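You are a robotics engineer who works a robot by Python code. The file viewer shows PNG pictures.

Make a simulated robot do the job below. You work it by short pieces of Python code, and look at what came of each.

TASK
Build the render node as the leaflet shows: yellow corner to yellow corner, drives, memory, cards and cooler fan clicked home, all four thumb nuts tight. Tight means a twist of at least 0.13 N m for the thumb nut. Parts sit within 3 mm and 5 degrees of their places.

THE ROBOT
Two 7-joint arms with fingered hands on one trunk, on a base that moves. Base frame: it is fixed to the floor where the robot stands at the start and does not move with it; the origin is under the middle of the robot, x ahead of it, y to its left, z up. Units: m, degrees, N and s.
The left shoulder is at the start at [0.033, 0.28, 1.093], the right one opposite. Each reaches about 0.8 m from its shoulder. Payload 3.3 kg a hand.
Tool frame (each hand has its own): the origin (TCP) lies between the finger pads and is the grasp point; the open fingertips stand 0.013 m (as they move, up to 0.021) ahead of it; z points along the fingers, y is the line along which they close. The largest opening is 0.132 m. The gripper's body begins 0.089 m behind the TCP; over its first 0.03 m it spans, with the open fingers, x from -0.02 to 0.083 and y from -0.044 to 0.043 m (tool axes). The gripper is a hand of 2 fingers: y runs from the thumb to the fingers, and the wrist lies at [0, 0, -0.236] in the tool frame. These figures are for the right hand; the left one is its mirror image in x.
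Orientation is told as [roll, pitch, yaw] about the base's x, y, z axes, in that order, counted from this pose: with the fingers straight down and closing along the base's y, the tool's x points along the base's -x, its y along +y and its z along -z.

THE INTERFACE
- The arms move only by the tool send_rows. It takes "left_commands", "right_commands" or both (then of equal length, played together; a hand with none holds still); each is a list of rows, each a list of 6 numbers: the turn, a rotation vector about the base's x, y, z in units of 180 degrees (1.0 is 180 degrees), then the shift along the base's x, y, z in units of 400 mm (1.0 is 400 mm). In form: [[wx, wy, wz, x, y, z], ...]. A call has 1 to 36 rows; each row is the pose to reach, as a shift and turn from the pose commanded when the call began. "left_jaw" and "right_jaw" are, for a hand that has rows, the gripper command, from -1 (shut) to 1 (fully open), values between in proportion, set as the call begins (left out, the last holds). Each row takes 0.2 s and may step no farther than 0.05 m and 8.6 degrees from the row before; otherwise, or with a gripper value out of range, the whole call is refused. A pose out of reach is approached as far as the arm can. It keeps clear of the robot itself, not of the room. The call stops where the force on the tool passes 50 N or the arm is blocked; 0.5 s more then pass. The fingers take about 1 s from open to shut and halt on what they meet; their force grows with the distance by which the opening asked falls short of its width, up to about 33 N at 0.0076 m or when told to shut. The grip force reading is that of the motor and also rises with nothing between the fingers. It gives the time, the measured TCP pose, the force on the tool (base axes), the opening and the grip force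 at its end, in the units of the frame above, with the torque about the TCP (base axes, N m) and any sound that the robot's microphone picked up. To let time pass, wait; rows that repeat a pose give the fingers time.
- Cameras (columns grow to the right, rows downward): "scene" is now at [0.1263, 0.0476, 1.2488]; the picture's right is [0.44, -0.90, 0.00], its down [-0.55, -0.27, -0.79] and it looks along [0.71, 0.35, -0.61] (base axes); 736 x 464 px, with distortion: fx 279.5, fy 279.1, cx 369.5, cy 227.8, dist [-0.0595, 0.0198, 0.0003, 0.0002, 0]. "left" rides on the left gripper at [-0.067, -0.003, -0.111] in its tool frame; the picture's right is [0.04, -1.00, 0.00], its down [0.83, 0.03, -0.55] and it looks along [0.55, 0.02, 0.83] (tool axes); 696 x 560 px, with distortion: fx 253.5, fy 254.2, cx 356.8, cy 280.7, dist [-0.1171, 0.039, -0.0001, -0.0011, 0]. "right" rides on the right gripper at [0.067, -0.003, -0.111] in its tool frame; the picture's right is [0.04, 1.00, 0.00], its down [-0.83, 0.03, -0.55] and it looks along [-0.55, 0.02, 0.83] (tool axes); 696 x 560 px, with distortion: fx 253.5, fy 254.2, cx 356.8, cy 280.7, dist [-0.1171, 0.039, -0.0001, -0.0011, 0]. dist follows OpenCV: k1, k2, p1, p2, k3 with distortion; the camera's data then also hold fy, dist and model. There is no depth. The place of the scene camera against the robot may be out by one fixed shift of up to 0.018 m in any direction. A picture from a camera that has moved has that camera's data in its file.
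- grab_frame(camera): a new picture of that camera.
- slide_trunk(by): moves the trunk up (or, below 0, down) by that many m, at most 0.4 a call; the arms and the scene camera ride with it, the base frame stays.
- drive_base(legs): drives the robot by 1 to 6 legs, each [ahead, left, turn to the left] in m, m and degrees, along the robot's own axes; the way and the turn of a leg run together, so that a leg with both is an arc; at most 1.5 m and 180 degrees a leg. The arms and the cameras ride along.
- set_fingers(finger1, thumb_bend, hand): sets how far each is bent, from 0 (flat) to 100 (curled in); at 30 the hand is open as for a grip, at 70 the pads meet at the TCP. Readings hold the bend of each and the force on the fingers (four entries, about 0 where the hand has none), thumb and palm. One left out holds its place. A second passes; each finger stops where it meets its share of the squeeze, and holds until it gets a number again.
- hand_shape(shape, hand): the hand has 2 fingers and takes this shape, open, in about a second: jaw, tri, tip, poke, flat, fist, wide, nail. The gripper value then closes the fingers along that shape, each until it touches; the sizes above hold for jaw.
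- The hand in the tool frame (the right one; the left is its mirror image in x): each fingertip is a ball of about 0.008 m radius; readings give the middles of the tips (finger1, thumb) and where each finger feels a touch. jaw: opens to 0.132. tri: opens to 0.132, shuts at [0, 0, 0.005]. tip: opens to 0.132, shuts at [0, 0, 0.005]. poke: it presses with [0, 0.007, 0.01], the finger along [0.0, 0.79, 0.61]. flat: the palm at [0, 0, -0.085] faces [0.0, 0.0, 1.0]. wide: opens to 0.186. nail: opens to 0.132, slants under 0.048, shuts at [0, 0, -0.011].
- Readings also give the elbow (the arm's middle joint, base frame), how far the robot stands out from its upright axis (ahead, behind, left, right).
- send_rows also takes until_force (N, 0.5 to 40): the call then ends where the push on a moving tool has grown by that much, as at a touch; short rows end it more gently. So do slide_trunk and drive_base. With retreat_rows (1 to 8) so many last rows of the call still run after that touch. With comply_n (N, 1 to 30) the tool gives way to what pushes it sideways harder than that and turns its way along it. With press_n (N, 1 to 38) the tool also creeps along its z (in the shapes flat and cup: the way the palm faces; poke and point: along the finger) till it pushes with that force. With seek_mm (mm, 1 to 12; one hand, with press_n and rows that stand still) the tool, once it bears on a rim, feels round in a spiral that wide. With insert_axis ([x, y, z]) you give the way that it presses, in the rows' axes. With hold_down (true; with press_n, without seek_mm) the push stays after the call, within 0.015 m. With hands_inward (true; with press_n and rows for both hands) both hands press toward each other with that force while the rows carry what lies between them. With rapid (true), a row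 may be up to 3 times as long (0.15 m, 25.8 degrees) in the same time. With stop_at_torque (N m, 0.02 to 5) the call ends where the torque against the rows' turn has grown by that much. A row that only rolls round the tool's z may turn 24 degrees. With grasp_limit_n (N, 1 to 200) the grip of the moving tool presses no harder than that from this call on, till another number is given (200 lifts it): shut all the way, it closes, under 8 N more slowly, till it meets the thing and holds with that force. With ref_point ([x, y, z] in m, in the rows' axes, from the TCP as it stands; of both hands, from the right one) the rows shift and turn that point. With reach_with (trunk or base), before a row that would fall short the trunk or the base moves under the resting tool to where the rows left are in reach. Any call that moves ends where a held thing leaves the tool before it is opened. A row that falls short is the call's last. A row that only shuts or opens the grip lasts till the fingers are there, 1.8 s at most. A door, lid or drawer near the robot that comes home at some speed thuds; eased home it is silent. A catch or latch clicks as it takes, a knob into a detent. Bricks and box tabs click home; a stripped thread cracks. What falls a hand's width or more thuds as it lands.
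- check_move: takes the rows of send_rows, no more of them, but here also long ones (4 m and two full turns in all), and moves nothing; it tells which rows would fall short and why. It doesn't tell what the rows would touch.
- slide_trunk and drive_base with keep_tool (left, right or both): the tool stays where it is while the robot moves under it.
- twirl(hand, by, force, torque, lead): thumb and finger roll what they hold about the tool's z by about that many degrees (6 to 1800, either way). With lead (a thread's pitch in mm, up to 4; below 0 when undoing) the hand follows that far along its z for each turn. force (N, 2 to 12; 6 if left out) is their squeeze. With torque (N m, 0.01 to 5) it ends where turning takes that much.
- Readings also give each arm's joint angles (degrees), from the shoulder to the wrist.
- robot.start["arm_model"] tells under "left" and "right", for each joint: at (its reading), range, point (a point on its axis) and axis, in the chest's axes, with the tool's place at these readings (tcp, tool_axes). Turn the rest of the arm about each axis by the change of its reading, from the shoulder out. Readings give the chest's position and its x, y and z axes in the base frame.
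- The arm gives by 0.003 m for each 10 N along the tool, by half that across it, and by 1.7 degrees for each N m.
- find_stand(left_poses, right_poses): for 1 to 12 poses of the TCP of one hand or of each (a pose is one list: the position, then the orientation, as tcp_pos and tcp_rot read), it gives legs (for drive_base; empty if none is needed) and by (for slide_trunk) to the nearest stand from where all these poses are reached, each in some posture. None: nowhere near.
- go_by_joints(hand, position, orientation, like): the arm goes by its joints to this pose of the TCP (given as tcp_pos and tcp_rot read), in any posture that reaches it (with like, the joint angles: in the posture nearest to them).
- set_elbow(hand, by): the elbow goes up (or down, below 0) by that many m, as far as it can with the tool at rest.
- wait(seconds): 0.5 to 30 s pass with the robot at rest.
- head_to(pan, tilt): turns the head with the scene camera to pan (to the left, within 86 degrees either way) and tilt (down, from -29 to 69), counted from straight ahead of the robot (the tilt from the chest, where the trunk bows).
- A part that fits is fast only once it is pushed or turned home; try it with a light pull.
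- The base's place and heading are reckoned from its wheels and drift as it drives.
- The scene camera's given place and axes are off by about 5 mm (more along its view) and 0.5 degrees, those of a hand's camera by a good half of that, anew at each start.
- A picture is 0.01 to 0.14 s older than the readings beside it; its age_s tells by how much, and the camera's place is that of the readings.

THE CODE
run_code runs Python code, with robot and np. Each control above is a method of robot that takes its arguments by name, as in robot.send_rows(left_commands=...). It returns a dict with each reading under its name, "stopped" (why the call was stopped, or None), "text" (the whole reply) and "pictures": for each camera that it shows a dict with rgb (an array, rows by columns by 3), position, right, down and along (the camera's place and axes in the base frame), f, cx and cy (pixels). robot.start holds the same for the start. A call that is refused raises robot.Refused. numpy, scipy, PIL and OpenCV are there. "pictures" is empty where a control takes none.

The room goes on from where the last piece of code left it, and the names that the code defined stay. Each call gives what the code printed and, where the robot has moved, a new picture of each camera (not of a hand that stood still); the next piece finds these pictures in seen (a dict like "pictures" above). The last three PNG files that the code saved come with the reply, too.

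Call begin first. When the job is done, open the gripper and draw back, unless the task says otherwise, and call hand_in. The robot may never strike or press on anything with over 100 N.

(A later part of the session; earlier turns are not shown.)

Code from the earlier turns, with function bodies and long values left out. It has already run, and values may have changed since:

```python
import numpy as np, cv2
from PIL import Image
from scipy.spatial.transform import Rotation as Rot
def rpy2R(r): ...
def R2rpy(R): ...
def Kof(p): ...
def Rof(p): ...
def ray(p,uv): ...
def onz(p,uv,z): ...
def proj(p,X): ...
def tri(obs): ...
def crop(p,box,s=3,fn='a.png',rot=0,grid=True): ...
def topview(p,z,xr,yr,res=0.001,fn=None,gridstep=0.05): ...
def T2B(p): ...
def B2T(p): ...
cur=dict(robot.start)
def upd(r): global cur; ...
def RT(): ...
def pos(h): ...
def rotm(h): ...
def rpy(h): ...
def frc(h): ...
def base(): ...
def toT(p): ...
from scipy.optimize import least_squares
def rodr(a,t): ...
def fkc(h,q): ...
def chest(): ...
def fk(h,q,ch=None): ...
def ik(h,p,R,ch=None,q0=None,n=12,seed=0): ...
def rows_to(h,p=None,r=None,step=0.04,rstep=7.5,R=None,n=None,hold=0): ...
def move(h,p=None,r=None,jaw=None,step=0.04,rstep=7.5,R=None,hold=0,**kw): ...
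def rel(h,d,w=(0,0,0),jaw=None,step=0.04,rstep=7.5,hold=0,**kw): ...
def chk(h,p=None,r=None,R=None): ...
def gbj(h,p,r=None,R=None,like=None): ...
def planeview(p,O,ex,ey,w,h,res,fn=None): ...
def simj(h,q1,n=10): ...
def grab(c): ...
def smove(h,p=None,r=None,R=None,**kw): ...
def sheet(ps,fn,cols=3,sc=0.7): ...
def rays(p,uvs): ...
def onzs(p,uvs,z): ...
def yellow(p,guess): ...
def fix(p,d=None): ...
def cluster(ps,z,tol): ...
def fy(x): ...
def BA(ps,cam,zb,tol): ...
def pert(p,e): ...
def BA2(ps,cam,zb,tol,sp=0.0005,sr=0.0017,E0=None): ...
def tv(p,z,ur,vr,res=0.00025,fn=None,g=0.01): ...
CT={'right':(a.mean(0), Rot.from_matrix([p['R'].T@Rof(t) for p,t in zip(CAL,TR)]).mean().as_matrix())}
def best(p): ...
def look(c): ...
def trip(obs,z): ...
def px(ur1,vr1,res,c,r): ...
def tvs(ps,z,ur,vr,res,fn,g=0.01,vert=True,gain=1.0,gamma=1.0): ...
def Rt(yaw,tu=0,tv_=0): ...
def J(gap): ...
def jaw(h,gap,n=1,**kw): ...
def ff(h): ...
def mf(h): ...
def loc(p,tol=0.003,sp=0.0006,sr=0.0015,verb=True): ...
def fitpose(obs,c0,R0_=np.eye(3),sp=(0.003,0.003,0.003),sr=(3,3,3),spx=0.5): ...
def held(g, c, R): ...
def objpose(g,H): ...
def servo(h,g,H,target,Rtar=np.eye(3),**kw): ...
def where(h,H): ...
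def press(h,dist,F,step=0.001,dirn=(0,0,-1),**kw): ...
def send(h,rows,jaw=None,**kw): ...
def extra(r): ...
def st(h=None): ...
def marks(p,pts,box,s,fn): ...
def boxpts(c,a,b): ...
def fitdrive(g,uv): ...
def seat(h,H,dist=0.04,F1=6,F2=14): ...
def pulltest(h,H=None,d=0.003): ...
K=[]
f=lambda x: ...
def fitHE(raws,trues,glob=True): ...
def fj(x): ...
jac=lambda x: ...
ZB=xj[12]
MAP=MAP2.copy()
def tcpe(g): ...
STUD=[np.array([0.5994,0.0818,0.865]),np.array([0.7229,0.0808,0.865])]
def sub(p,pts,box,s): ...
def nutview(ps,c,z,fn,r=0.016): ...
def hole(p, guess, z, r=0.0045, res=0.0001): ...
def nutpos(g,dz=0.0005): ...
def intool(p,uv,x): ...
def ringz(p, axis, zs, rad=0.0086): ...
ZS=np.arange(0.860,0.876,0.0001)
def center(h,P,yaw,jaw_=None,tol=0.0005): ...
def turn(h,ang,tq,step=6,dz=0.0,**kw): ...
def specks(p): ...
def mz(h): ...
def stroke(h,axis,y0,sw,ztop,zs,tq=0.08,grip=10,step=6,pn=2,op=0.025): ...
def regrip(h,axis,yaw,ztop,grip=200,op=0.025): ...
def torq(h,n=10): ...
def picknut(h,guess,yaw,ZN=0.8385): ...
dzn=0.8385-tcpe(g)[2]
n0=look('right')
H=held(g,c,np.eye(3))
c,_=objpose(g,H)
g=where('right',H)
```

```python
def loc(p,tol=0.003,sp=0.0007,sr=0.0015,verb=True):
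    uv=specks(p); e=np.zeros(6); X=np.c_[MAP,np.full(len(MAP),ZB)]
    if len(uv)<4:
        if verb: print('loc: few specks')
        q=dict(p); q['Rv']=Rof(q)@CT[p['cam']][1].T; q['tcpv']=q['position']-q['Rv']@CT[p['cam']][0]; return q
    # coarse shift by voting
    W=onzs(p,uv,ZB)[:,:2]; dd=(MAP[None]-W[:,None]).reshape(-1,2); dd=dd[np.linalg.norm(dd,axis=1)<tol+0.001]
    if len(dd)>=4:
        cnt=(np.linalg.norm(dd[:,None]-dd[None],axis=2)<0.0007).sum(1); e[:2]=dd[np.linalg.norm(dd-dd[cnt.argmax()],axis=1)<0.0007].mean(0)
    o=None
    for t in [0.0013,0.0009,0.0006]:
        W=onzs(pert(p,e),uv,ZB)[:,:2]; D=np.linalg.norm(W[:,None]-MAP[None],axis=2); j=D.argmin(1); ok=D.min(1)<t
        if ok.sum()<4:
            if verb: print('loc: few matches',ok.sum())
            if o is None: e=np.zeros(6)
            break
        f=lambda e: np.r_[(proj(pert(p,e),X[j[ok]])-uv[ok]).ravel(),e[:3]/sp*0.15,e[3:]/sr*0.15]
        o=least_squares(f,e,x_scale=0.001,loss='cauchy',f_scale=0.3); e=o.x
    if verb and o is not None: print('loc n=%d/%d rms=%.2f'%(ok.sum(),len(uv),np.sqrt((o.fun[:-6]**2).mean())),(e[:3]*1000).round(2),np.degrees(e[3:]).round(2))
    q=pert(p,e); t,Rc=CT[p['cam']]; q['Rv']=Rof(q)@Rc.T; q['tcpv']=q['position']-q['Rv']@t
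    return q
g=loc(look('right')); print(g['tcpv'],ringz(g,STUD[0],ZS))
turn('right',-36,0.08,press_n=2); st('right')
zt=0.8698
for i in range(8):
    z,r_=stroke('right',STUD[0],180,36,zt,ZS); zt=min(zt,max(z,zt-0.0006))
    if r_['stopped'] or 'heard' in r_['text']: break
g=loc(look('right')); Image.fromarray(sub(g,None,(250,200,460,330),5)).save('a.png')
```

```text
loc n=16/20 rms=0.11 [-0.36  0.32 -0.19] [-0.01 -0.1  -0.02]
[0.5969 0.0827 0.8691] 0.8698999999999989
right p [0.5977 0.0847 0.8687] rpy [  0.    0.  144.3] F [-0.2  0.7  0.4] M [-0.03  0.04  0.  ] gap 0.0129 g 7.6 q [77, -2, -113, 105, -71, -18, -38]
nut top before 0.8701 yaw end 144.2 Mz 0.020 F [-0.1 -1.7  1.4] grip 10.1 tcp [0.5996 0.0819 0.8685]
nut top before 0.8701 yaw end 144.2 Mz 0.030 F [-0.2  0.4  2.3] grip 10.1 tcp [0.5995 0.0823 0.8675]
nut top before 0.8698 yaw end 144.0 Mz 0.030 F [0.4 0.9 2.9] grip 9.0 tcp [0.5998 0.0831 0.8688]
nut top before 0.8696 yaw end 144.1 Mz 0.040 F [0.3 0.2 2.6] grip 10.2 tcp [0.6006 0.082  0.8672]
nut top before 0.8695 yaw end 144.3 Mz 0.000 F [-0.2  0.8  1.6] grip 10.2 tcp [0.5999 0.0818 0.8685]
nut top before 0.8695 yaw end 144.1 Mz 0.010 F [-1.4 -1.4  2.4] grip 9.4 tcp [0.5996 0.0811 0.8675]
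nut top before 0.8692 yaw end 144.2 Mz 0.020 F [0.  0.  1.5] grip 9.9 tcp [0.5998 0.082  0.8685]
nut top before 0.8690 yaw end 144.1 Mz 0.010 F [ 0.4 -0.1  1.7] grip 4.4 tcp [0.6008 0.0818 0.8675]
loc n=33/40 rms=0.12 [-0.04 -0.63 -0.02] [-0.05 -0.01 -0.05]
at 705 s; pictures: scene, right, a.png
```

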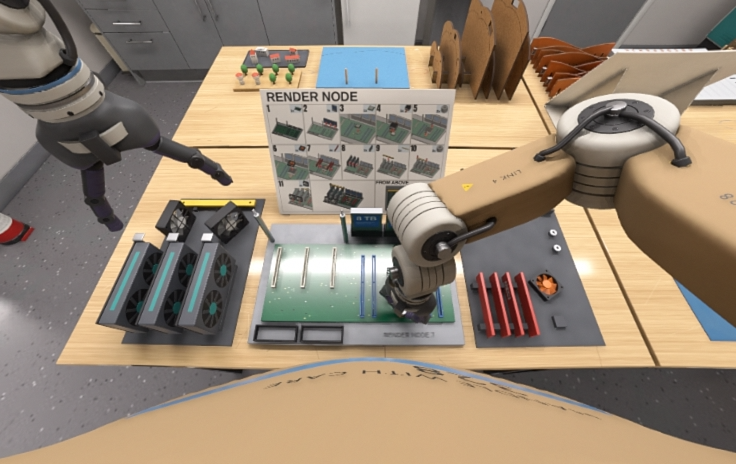

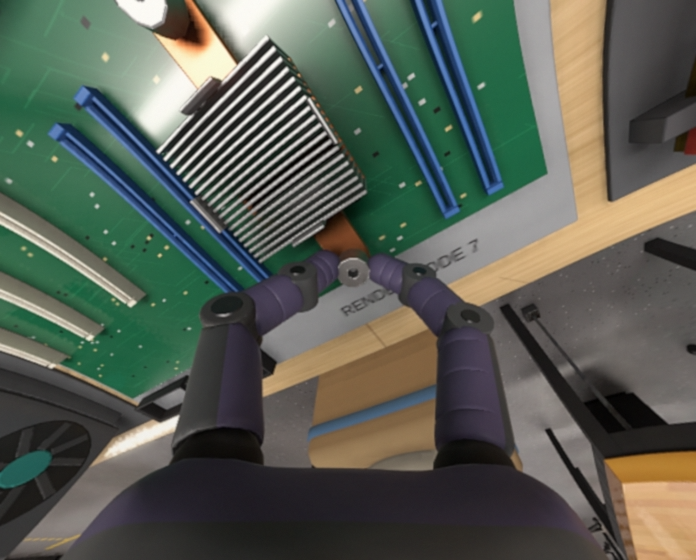

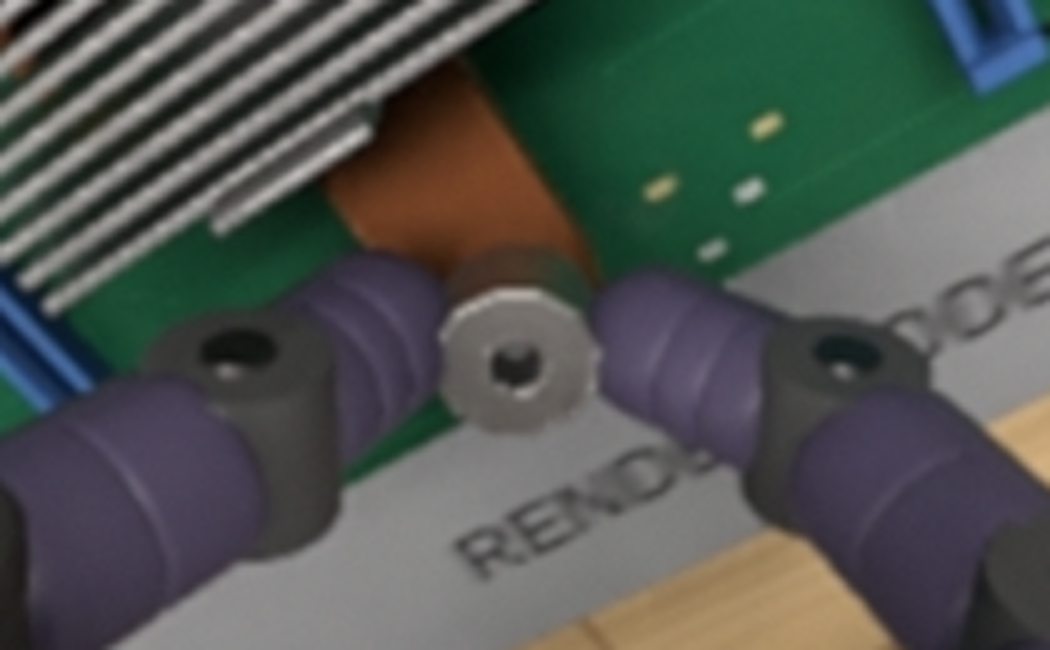

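```python
for i in range(16):
    z,r_=stroke('right',STUD[0],180,36,zt,ZS); zt=min(zt,max(z,zt-0.0006))
    if r_['stopped'] or 'heard' in r_['text']: break
```

```text
nut top before 0.8690 yaw end 143.8 Mz 0.020 F [ 0.3 -0.1  1.7] grip 9.5 tcp [0.6009 0.0813 0.8665]
nut top before 0.8690 yaw end 143.9 Mz 0.020 F [-2.   1.   1.6] grip 9.8 tcp [0.599  0.0813 0.8663]
nut top before 0.8688 yaw end 144.1 Mz 0.030 F [-0.9 -0.   0.9] grip 10.3 tcp [0.5995 0.0831 0.8671]
nut top before 0.8686 yaw end 144.1 Mz -0.040 F [1.4 0.2 2.8] grip 10.0 tcp [0.5994 0.0819 0.8666]
nut top before 0.8683 yaw end 144.0 Mz 0.010 F [-0.4  0.4  1.8] grip 9.3 tcp [0.5997 0.0824 0.8666]
nut top before 0.8683 yaw end 143.8 Mz 0.020 F [0.8 0.8 0.5] grip 10.2 tcp [0.5995 0.0828 0.8658]
nut top before 0.8682 yaw end 143.9 Mz 0.040 F [-0.6  0.4  3.1] grip 9.8 tcp [0.5986 0.082  0.8671]
STOPPED stopped in row 12 (right hand): the torque grew by the amount asked; the commanded pose is now the measured on
nut top before 0.8679 yaw end 144.4 Mz 0.040 F [-0.7  1.2  1. ] grip 9.9 tcp [0.6    0.0811 0.8649]
at 772 s; pictures: scene
```

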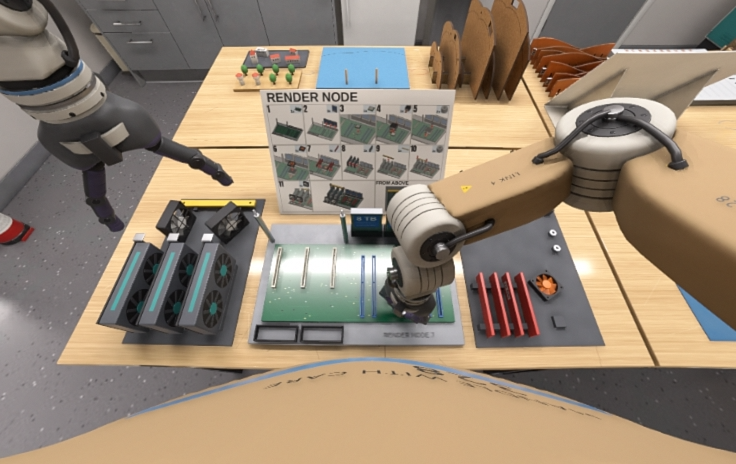

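```python
def tighten(h,axis,y0,sw,ztop,zs,target=0.195,maxstrokes=4):
    t=0
    for k in range(maxstrokes):
        g,t0=regrip(h,axis,y0+sw,ztop); print('zero',t0,'top %.4f'%ringz(g,axis,zs)); done=0; z0=float(np.clip(t0[0],-0.012,0.012))
        while done<2*sw:
            s_=min(2*sw-done,18 if t<0.07 else (12 if t<0.14 else 6))
            r=turn(h,-s_,0.22,step=3); done+=s_; tt=torq(h,6 if t<0.12 else 12); t=tt[0]-z0
            print('  yaw %.1f'%rpy(h)[2],tt,cur[h+'_grasp_force'],frc(h).round(1))
            if t>target or 'heard' in r['text']: return t
            if r['stopped']: print('torque stop')
    return t
print(tighten('right',STUD[0],180,36,0.8675,ZS,0.19))
```

```text
zero (0.005, 0.006) top 0.8678
  yaw -161.8 (0.03, 0.006) 33.1 [-3.3  3.3  0.1]
  yaw -179.9 (0.052, 0.008) 32.9 [-2.2  2.5 -0.5]
  yaw 162.1 (0.047, 0.007) 33.1 [-3.4  3.2 -1. ]
  yaw 144.2 (0.053, 0.004) 32.4 [ 0.3  1.  -2.6]
zero (-0.0, 0.006) top 0.8674
  yaw -161.9 (0.067, 0.008) 32.9 [-12.4  -3.6  -1.2]
  yaw -179.5 (0.065, 0.007) 33.2 [-11.7   0.1  -0.6]
  yaw 162.1 (0.072, 0.006) 32.9 [-12.2   2.2   0.3]
  yaw 150.3 (0.087, 0.007) 32.9 [-10.6   3.7  -0.5]
  yaw 144.1 (0.073, 0.008) 32.9 [-9.   4.2 -0.2]
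zero (-0.001, 0.005) top 0.8674
  yaw -155.6 (0.043, 0.011) 32.9 [-2.2  0.9  0.2]
  yaw -173.3 (0.105, 0.005) 32.9 [-3.  -0.7 -0.7]
  yaw 174.6 (0.11, 0.009) 32.7 [-3.4  0.3 -0.3]
  yaw 162.6 (0.133, 0.005) 32.9 [-2.8  0.6  0.9]
  yaw 150.7 (0.149, 0.005) 32.9 [-0.5  3.6  0.2]
  yaw 144.6 (0.138, 0.005) 32.9 [0.  1.  0.2]
zero (0.008, 0.006) top 0.8673
  yaw -155.8 (0.075, 0.004) 32.6 [-1.   0.  -0.8]
  yaw -173.5 (0.153, 0.009) 32.8 [-0.6  0.2  0.3]
  yaw -179.2 (0.15, 0.007) 32.7 [ 0.1  0.8 -1.8]
  yaw 174.5 (0.16, 0.006) 33.3 [-0.9  0.8 -0.8]
  yaw 168.5 (0.164, 0.005) 33.4 [ 0.1  0.9 -0.3]
  yaw 162.5 (0.167, 0.006) 33.7 [ 0.3  0.4 -0.4]
  yaw 156.7 (0.159, 0.007) 33.1 [ 0.2  0.  -1. ]
  yaw 150.6 (0.162, 0.007) 33.4 [ 0.1  1.2 -1.2]
  yaw 144.6 (0.167, 0.004) 33.1 [ 0.4  1.3 -0.4]
0.159
at 948 s; pictures: scene
```

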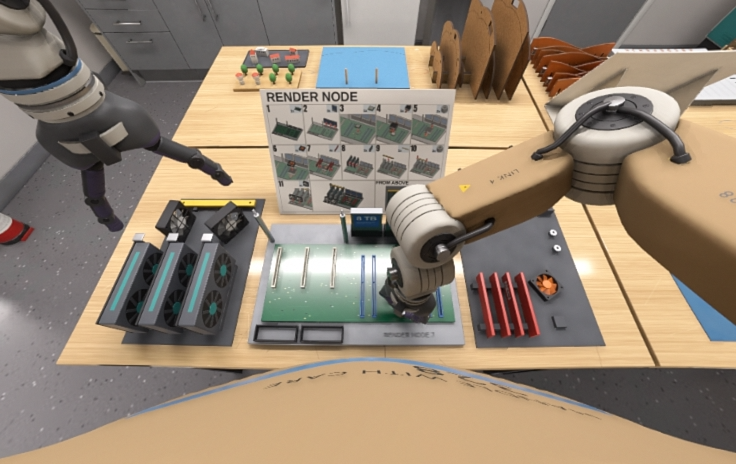

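```python
print(torq('right',8)); st('right'); ff('right'); print(cur.get('right_touch'))
g=loc(look('right')); print(g['tcpv'],ringz(g,STUD[0],ZS))
Image.fromarray(sub(g,None,(290,225,420,315),8)).save('a.png')
```

```text
(0.162, 0.007)
right p [0.6005 0.0815 0.8666] rpy [  0.1   0.3 144.6] F [ 1.   0.8 -0.2] M [-0.05  0.02  0.13] gap 0.0136 g 32.8 q [78, -2, -115, 105, -70, -18, -38]
fingers [29.0, 0.1, 0.1, 0.0, 30.1, 0.0] [[-0.0001, 0.013, 0.0042], [-0.0001, -0.0129, 0.0034]] [68.0, 66.0]
[[0.0003, 0.0079, 0.0034], [0.0, -0.0081, 0.0034]]
loc n=33/39 rms=0.22 [-0.84 -0.38  0.38] [-0.04  0.02 -0.04]
[0.5995 0.0818 0.8663] 0.8667999999999992
at 953 s; pictures: scene, a.png
```

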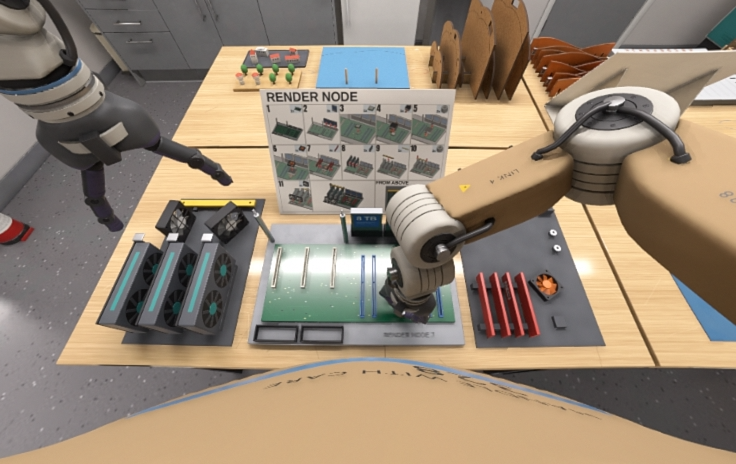

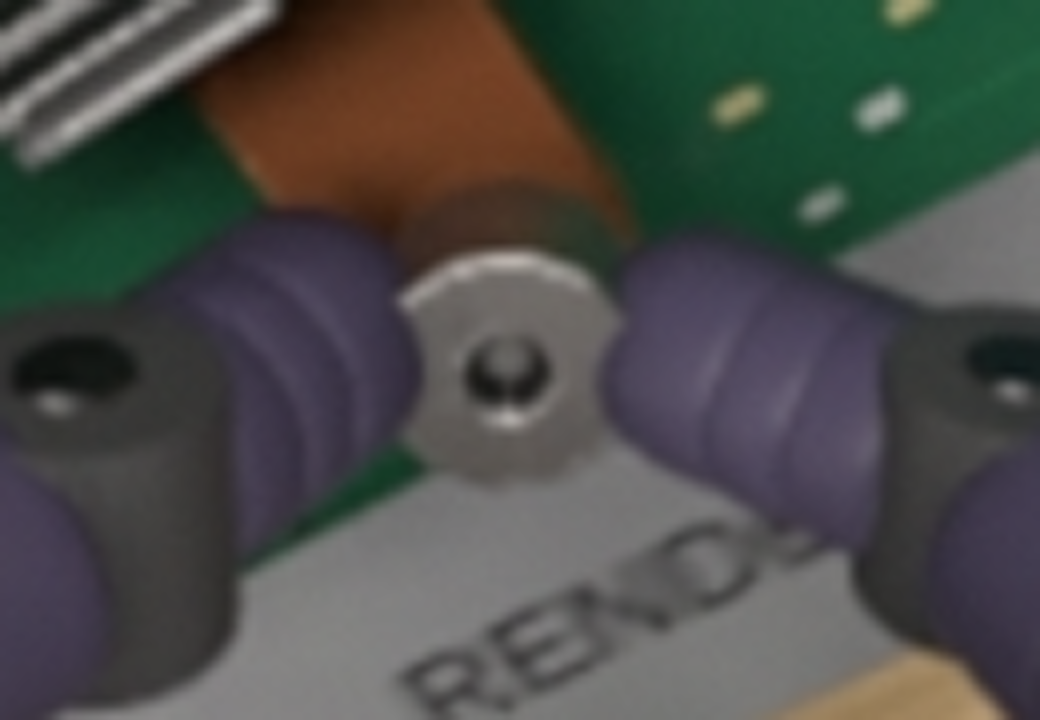

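```python
g,t0=regrip('right',STUD[0],205,0.8668); print('zero',t0,'top',ringz(g,STUD[0],ZS)); ims=[]
for i in range(7):
    r_=turn('right',-6,None,step=2); t=torq('right',12); print(rpy('right')[2].round(1),t,cur['right_grasp_force'],frc('right').round(1))
    ims.append(sub(look('right'),None,(330,245,378,295),5))
    if t[0]-t0[0]>0.188 or 'heard' in r_['text']: break
Image.fromarray(np.hstack(ims)).save('a.png')
```

```text
zero (-0.002, 0.005) top 0.8671999999999992
-160.8 (0.06, 0.006) 33.0 [-1.1  0.8  0. ]
-166.7 (0.157, 0.006) 33.0 [-2.9  0.6 -2.6]
-172.9 (0.186, 0.005) 32.9 [-0.3  0.7 -0.3]
-178.7 (0.171, 0.005) 33.4 [-1.4  0.3 -2.1]
175.3 (0.2, 0.006) 33.0 [-2.3  0.9  0. ]
at 999 s; pictures: scene, right, a.png
```

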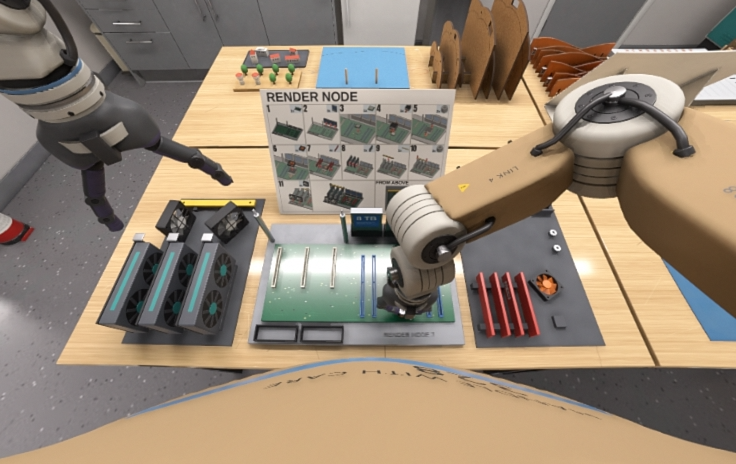

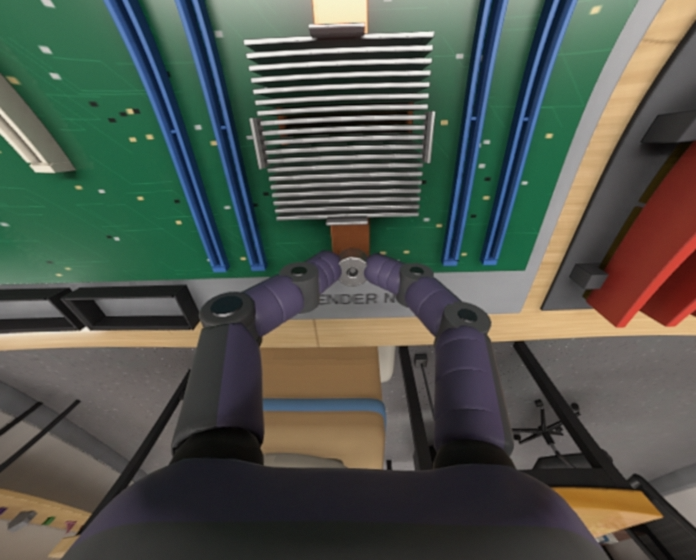

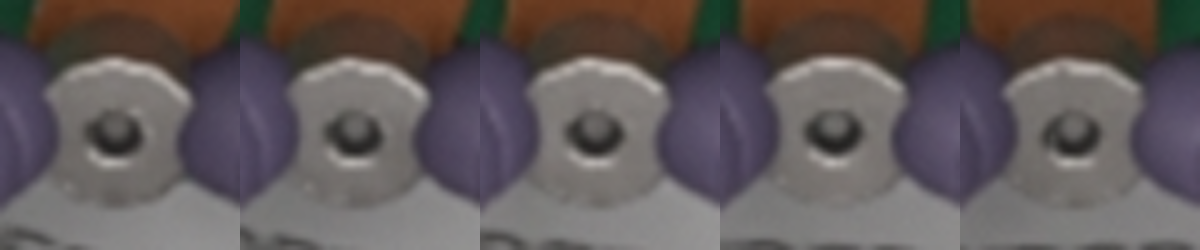

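```python
jaw('right',0.03); rel('right',(0,0,0.05),step=0.012)
smove('right',(0.64,0.06,0.93),R=Rt(90)); smove('right',(0.68,0.07,0.925),R=Rt(10)); smove('right',(0.7229,0.0809,0.90),R=Rt(10))
center('right',(0.7229,0.0809,0.882),10)
g,t0=regrip('right',STUD[1],10,0.8672); print('zero',t0,'top',ringz(g,STUD[1],ZS))
for i in range(5):
    r_=turn('right',-3,None,step=1.5); t=torq('right',8); print(rpy('right')[2].round(1),t,frc('right').round(1))
    if t[0]-t0[0]>0.16 or 'heard' in r_['text']: break
jaw('right',0.03); rel('right',(0,0,0.06),step=0.012)
upd(robot.hand_shape(shape='jaw',hand='right')); 
smove('right',(0.66,0.081,0.925),R=Rt(0),jaw=J(0.09),hold=1,grasp_limit_n=200); V1=loc(look('right'))
smove('right',(0.66,0.07,0.925),R=Rt(90),hold=1); V2=loc(look('right'))
smove('right',(0.66,-0.1,0.925),R=Rt(90)); smove('right',(0.66,-0.26,0.90),R=Rt(90),hold=1); F1=look('right')
smove('right',(0.66,-0.26,0.90),R=Rt(30),hold=1); F2=look('right')
tvs([F1,F2,best(K[2])],0.838,(0.61,0.71),(-0.31,-0.21),0.0002,'a.png',vert=False,gamma=0.6)
tvs([V1,V2],0.885,(0.615,0.705),(0.035,0.125),0.00015,'b.png',vert=False,gamma=0.8)
```

```text
zero (-0.006, 0.005) top 0.8671999999999992
7.5 (0.042, 0.006) [ 1.5 -3.   1. ]
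4.4 (0.126, 0.007) [ 1.3 -4.4 -0.3]
1.5 (0.201, 0.006) [ 2.8 -3.   0. ]
loc n=39/43 rms=0.11 [-0.12  0.09 -0.12] [ 0.02 -0.01 -0.03]
loc n=29/34 rms=0.11 [-0.23 -0.31 -0.08] [-0.04  0.1  -0.02]
at 1047 s; pictures: scene, right, a.png, b.png
```

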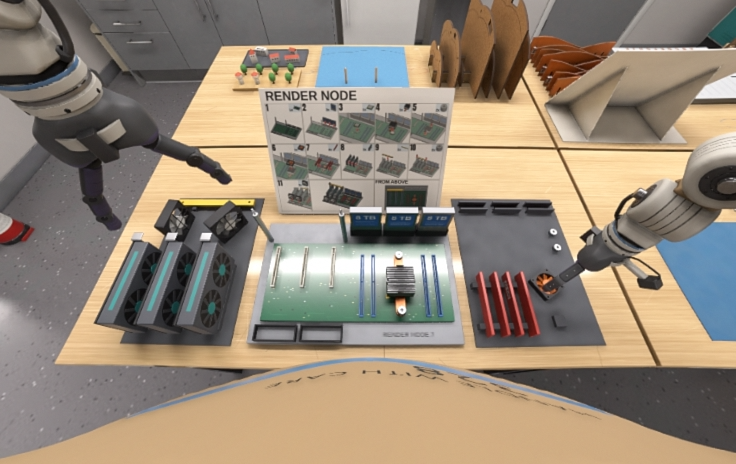

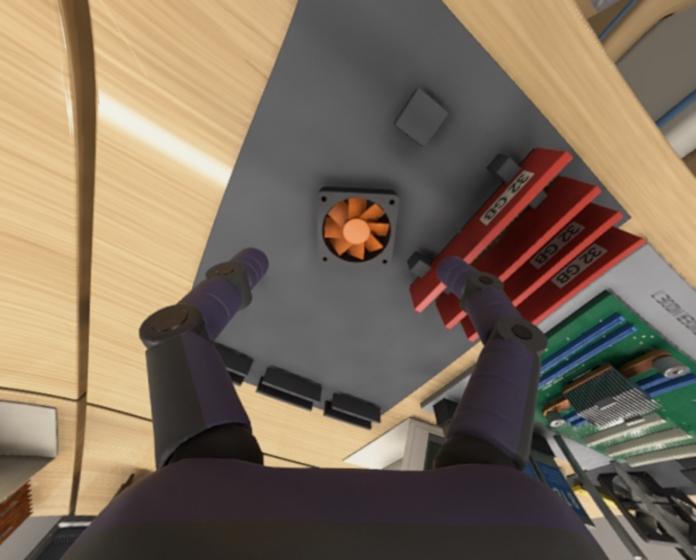

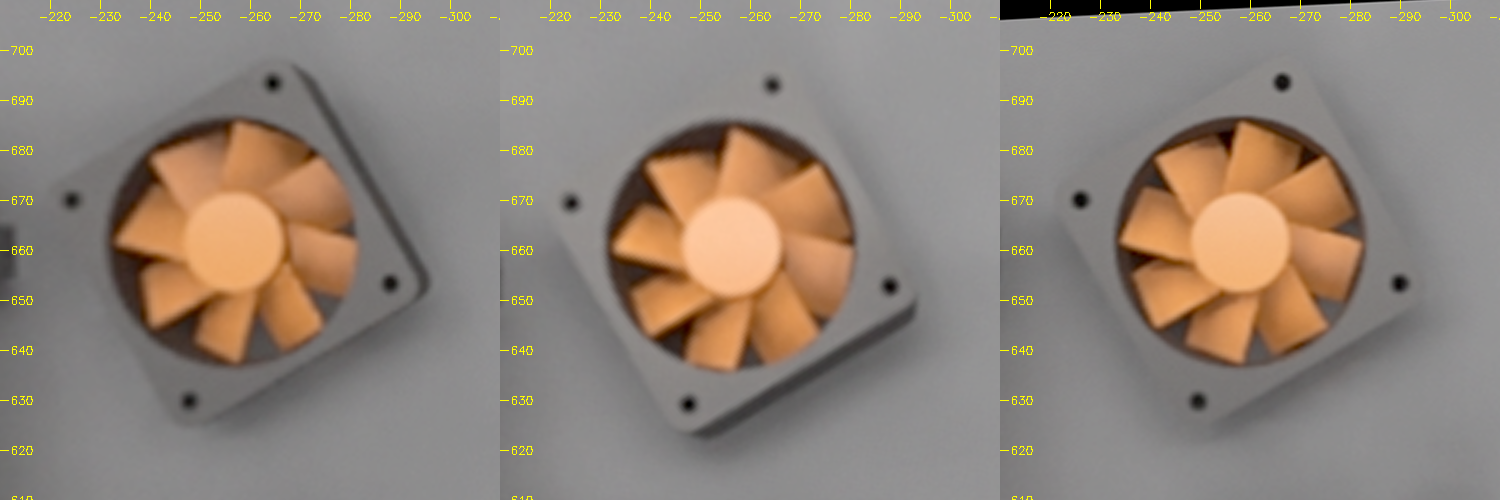

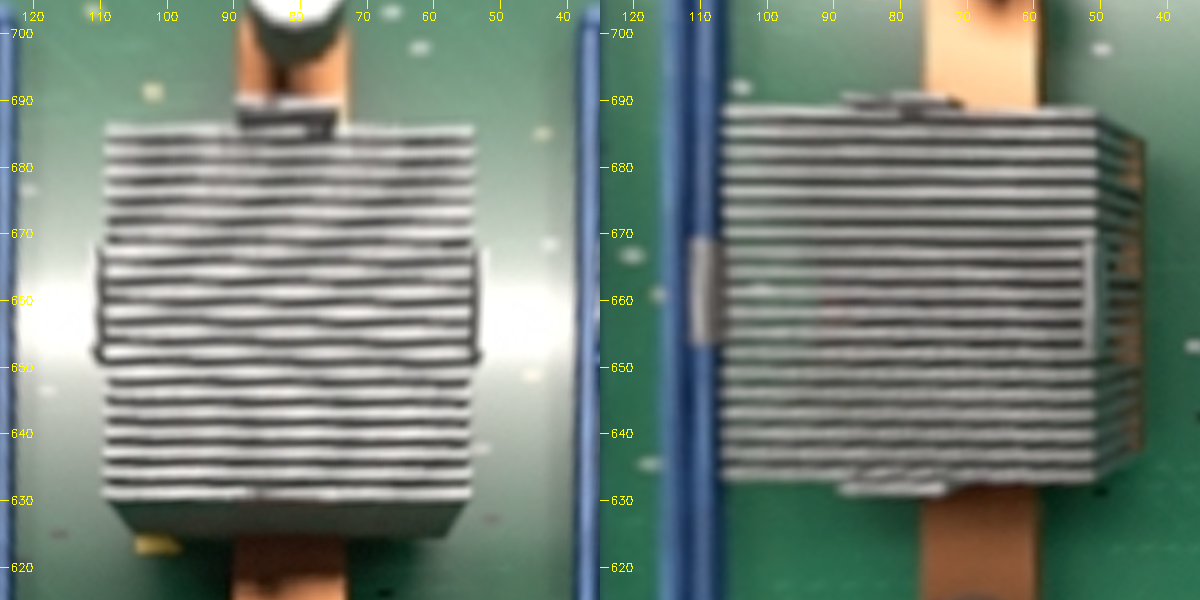

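```python
smove('right',(0.6615,-0.2565,0.875),R=Rt(120.4),jaw=J(0.072),hold=1); g=look('right')
def dots(p,guesses,z,r=0.004):
    out=[]
    for c in guesses:
        c=np.array(c[:2],float); res=0.0001
        for it in range(2):
            im=planeview(p,(c[0]+r,c[1]+r,z),(0,-1,0),(-1,0,0),2*r,2*r,res).astype('f4').mean(2)
            yy,xx=np.mgrid[:im.shape[0],:im.shape[1]]; m=np.hypot(xx-r/res,yy-r/res)*res<(r if it==0 else 0.0028)
            hi=np.percentile(im[m],70); lo=im[m].min(); w=np.clip(((hi+lo)/2-im)/(hi-lo),0,1)*m
            c=np.array([c[0]+r-(w*yy).sum()/w.sum()*res,c[1]+r-(w*xx).sum()/w.sum()*res])
        out.append(np.r_[c,z])
    return np.array(out)
FH=[(0.6934,-0.2644),(0.6532,-0.288),(0.6298,-0.2478),(0.670,-0.2242)]
d=dots(g,FH,0.8395); c=d.mean(0); print(d,c,tcpe(g),np.linalg.norm(d[0]-d[2])/2**.5,np.degrees(np.arctan2(*((d[3]-d[2]+d[0]-d[1])[[1,0]]))))
rel('right',np.r_[c[:2],0.8405]-tcpe(g),step=0.008,hold=2); g=look('right'); st('right')
d=dots(g,d,0.8395); print(d.mean(0),tcpe(g))
Image.fromarray(sub(g,list(d)+[tcpe(g)+[0,0,-0.001]],(250,190,460,350),5)).save('a.png')
```

```text
[[ 0.6924 -0.2651  0.8395]
 [ 0.6522 -0.2886  0.8395]
 [ 0.6289 -0.2485  0.8395]
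 [ 0.669  -0.2249  0.8395]] [ 0.6606 -0.2568  0.8395] [ 0.6622 -0.2559  0.8751] 0.04641005098476686 30.4045766155912
right p [ 0.6606 -0.2582  0.8385] rpy [ -0.1  -0.1 120. ] F [ 0.9 -0.1 -0.1] M [-0.    0.02  0.01] gap 0.071 g 0.1 q [81, 59, -122, 102, -51, -13, -80]
[ 0.6603 -0.2571  0.8395] [ 0.6606 -0.2575  0.8393]
at 1052 s; pictures: scene, right, a.png
```

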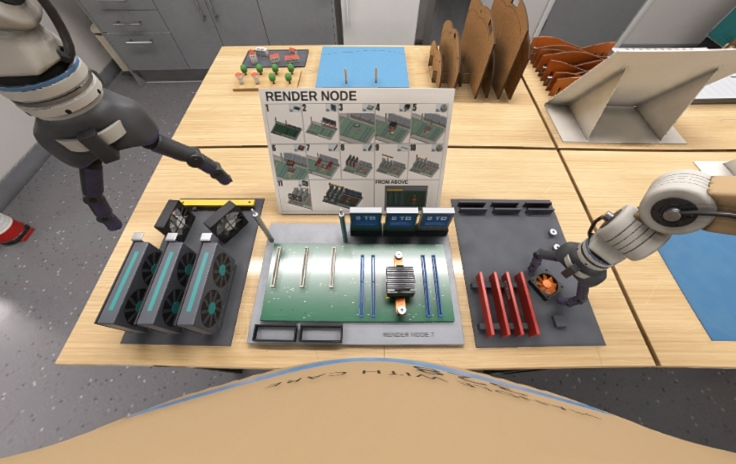

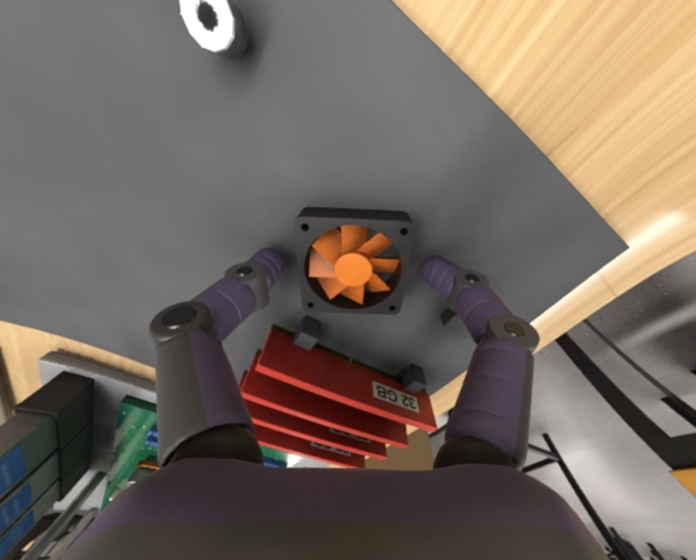

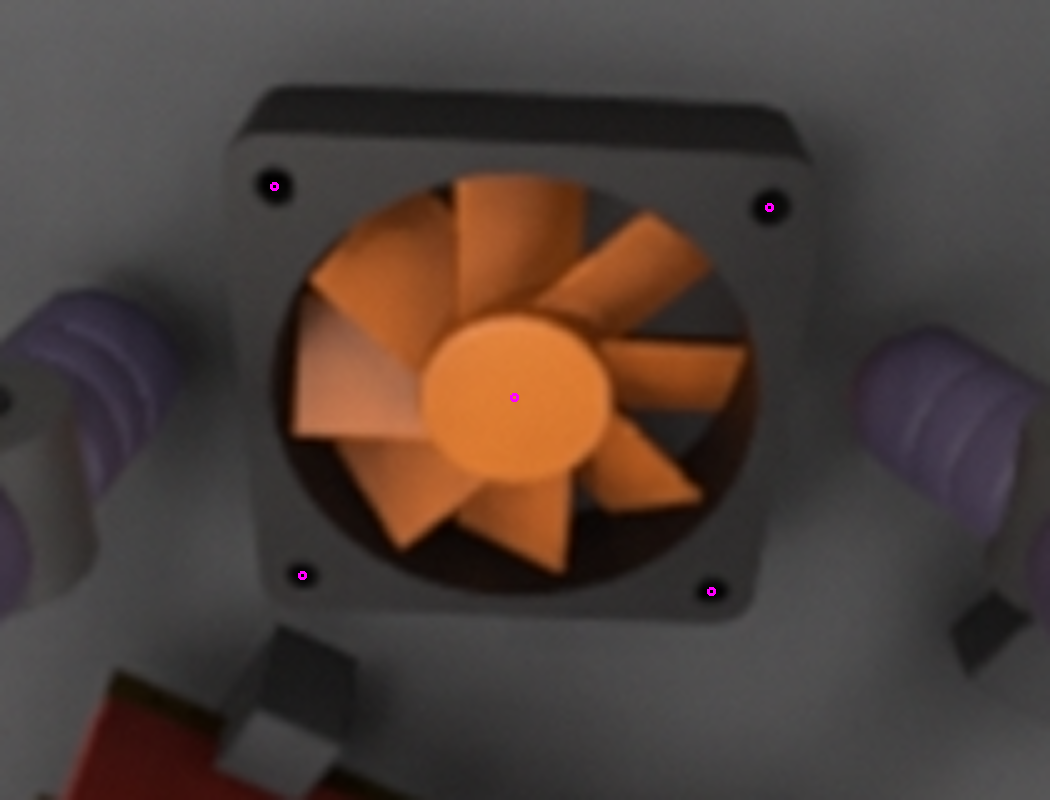

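```python
rel('right',(-0.0002,0.0003,0.0015),hold=1); g=look('right'); dzf=0.8395-tcpe(g)[2]; print(dzf)
send('right',[[0]*6]*4,jaw=-1,grasp_limit_n=12); st('right'); ff('right'); print(cur.get('right_touch')); n0=look('right')
rel('right',(0,0,0.015),step=0.005,hold=2); n1=look('right'); st('right')
Image.fromarray(np.hstack([sub(p,None,(270,195,440,330),4) for p in [n0,n1]])).save('a.png')
```

```text
-0.001698253375007619
right p [ 0.6606 -0.2555  0.8417] rpy [ -0.2  -0.1 120. ] F [ 0.5 -0.2  0.9] M [-0.02 -0.02  0.01] gap 0.0506 g 11.9 q [81, 59, -122, 102, -52, -13, -80]
fingers [10.7, 0.0, 0.0, 0.0, 10.7, 0.0] [[0.0009, 0.0328, 0.005], [0.0002, -0.0323, 0.0049]] [55.0, 55.0]
[[-0.0009, 0.0277, 0.0052], [-0.0004, -0.0281, 0.0045]]
right p [ 0.6607 -0.258   0.8575] rpy [ -0.2  -0.1 120. ] F [ 0.4  0.7 -0.6] M [ 0.01  0.01 -0.01] gap 0.0506 g 12.3 q [83, 61, -121, 105, -54, -12, -79]
at 1055 s; pictures: scene, right, a.png
```

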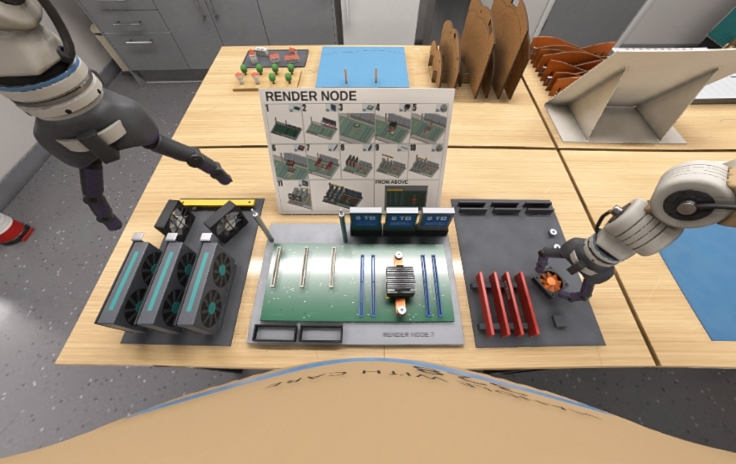

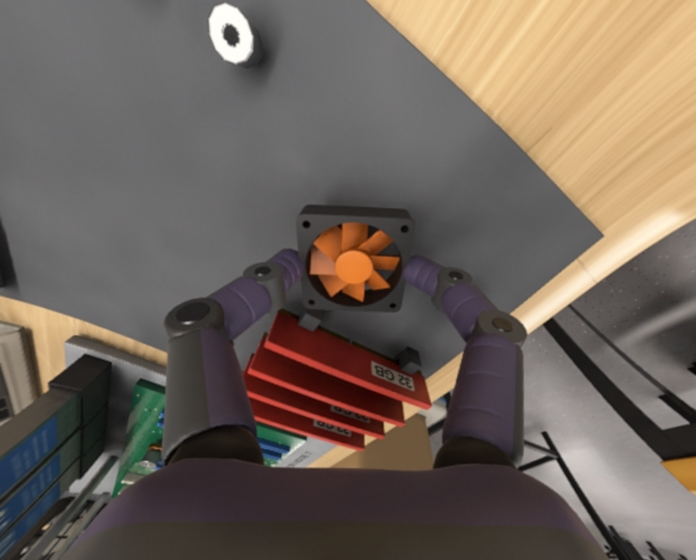

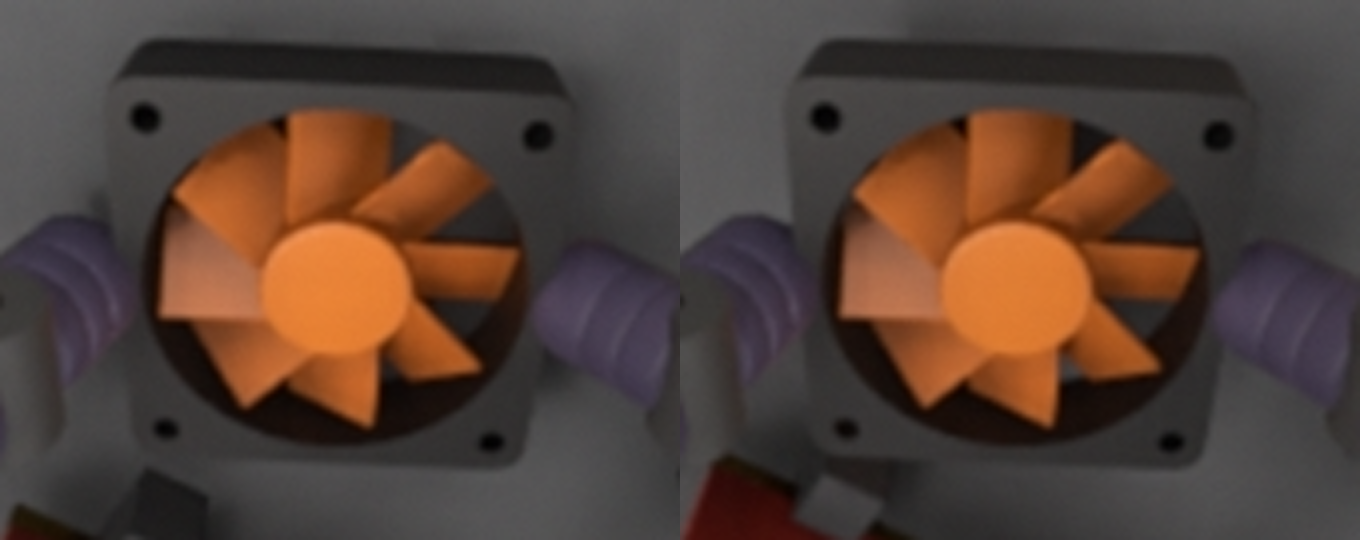

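```python
rel('right',(0,0,0.06),step=0.015)
smove('right',(0.661,-0.1,0.92),R=Rt(100),step=0.02); smove('right',(0.661,0.0814,0.917),R=Rt(89.7),step=0.02,hold=2); st('right')
g=loc(look('right')); t=g['tcpv']; a_=0.0232; zf=t[2]-0.0017
mod=np.array([(a_,a_,0),(a_,-a_,0),(-a_,-a_,0),(-a_,a_,0)])
d=dots(g,mod+t,zf); print(d)
c,R=fitpose([(g,m,proj(g,x)) for m,x in zip(mod,d)],(t[0],t[1],zf),sp=(0.003,0.003,0.0007),sr=(1.5,2,3),spx=0.25)
H=held(g,c,R); RF=Rot.from_euler('z',-0.3,degrees=True).as_matrix()
servo('right',g,H,(0.661,0.0814,0.9035),RF,step=0.006); g=where('right',H)
Image.fromarray(sub(g,None,(260,180,450,340),6)).save('a.png')
```

```text
right p [0.6614 0.0809 0.9181] rpy [-0.2 -0.3 89.5] F [-0.9 -1.   0. ] M [ 0.02 -0.02  0.07] gap 0.0505 g 12.2 q [88, 1, -109, 101, -71, -7, 10]
loc n=33/36 rms=0.10 [-0.06 -0.14 -0.14] [-0.03  0.02 -0.04]
[[0.6844 0.1043 0.916 ]
 [0.6841 0.0576 0.916 ]
 [0.6377 0.0579 0.916 ]
 [0.6378 0.1046 0.916 ]]
fit c [0.661  0.0809 0.9161] rot [ 0.5   0.14 -0.28] res px [ 0.  -0.  -0.   0.   0.  -0.  -0.1  0. ]
obj at [0.661  0.0809 0.9161] rot err [-0.5  -0.14 -0.02] move [ -0.    0.5 -12.6]
loc n=32/38 rms=0.13 [-0.21  0.36 -1.11] [ 0.02  0.07 -0.02]
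obj [0.6613 0.0809 0.9029] [-0.05  0.18 -0.27]
at 1064 s; pictures: scene, right, a.png
```

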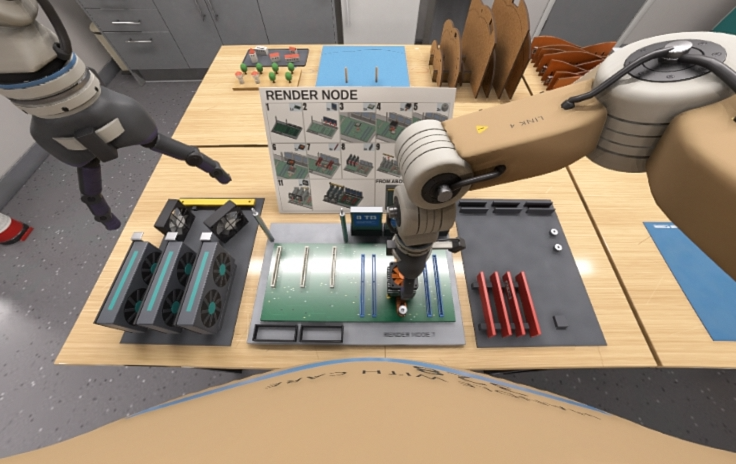

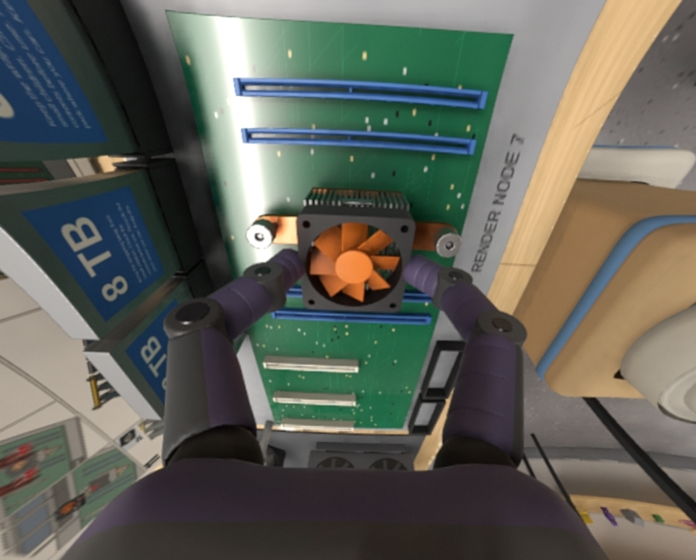

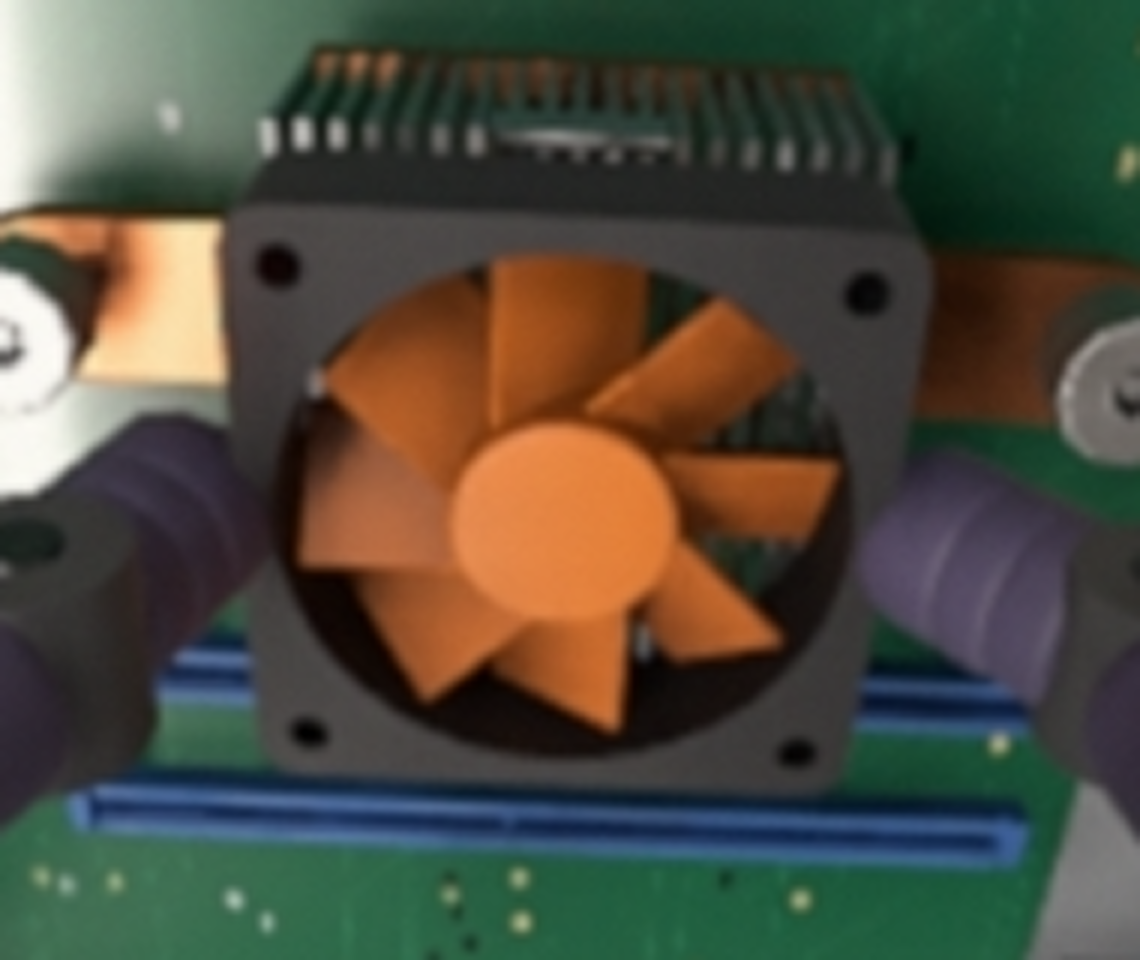

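```python
rel('right',(-0.0002,0.0004,0),hold=1)
press('right',0.016,4,step=0.0007); st('right'); ff('right'); print(cur.get('right_touch')); g=where('right',H)
c,_=objpose(g,H); d=dots(g,mod+c,c[2]); print(d.mean(0))
Image.fromarray(sub(g,list(mod+c),(260,180,450,340),6)).save('a.png')
```

```text
STOPPED stopped in row 17 (right hand): the force on the tool changed by as much as was asked; the commanded pose now 
right p [0.6611 0.0821 0.8956] rpy [-0.3  0.3 89.5] F [0.2 1.6 1.2] M [ 0.    0.   -0.06] gap 0.0505 g 11.9 q [85, 0, -111, 97, -70, -9, 8]
fingers [11.2, 0.0, 0.1, 0.1, 11.2, 0.0] [[0.0009, 0.0328, 0.005], [0.0001, -0.0331, 0.0042]] [55.0, 55.0]
[[0.0002, 0.0283, 0.0048], [-0.0009, -0.0279, 0.0037]]
loc n=29/34 rms=0.12 [-0.61  0.19 -0.31] [ 0.02  0.07 -0.06]
obj [0.661  0.0824 0.8938] [-0.07  0.17 -0.32]
[0.661  0.0826 0.8938]
at 1068 s; pictures: scene, right, a.png
```

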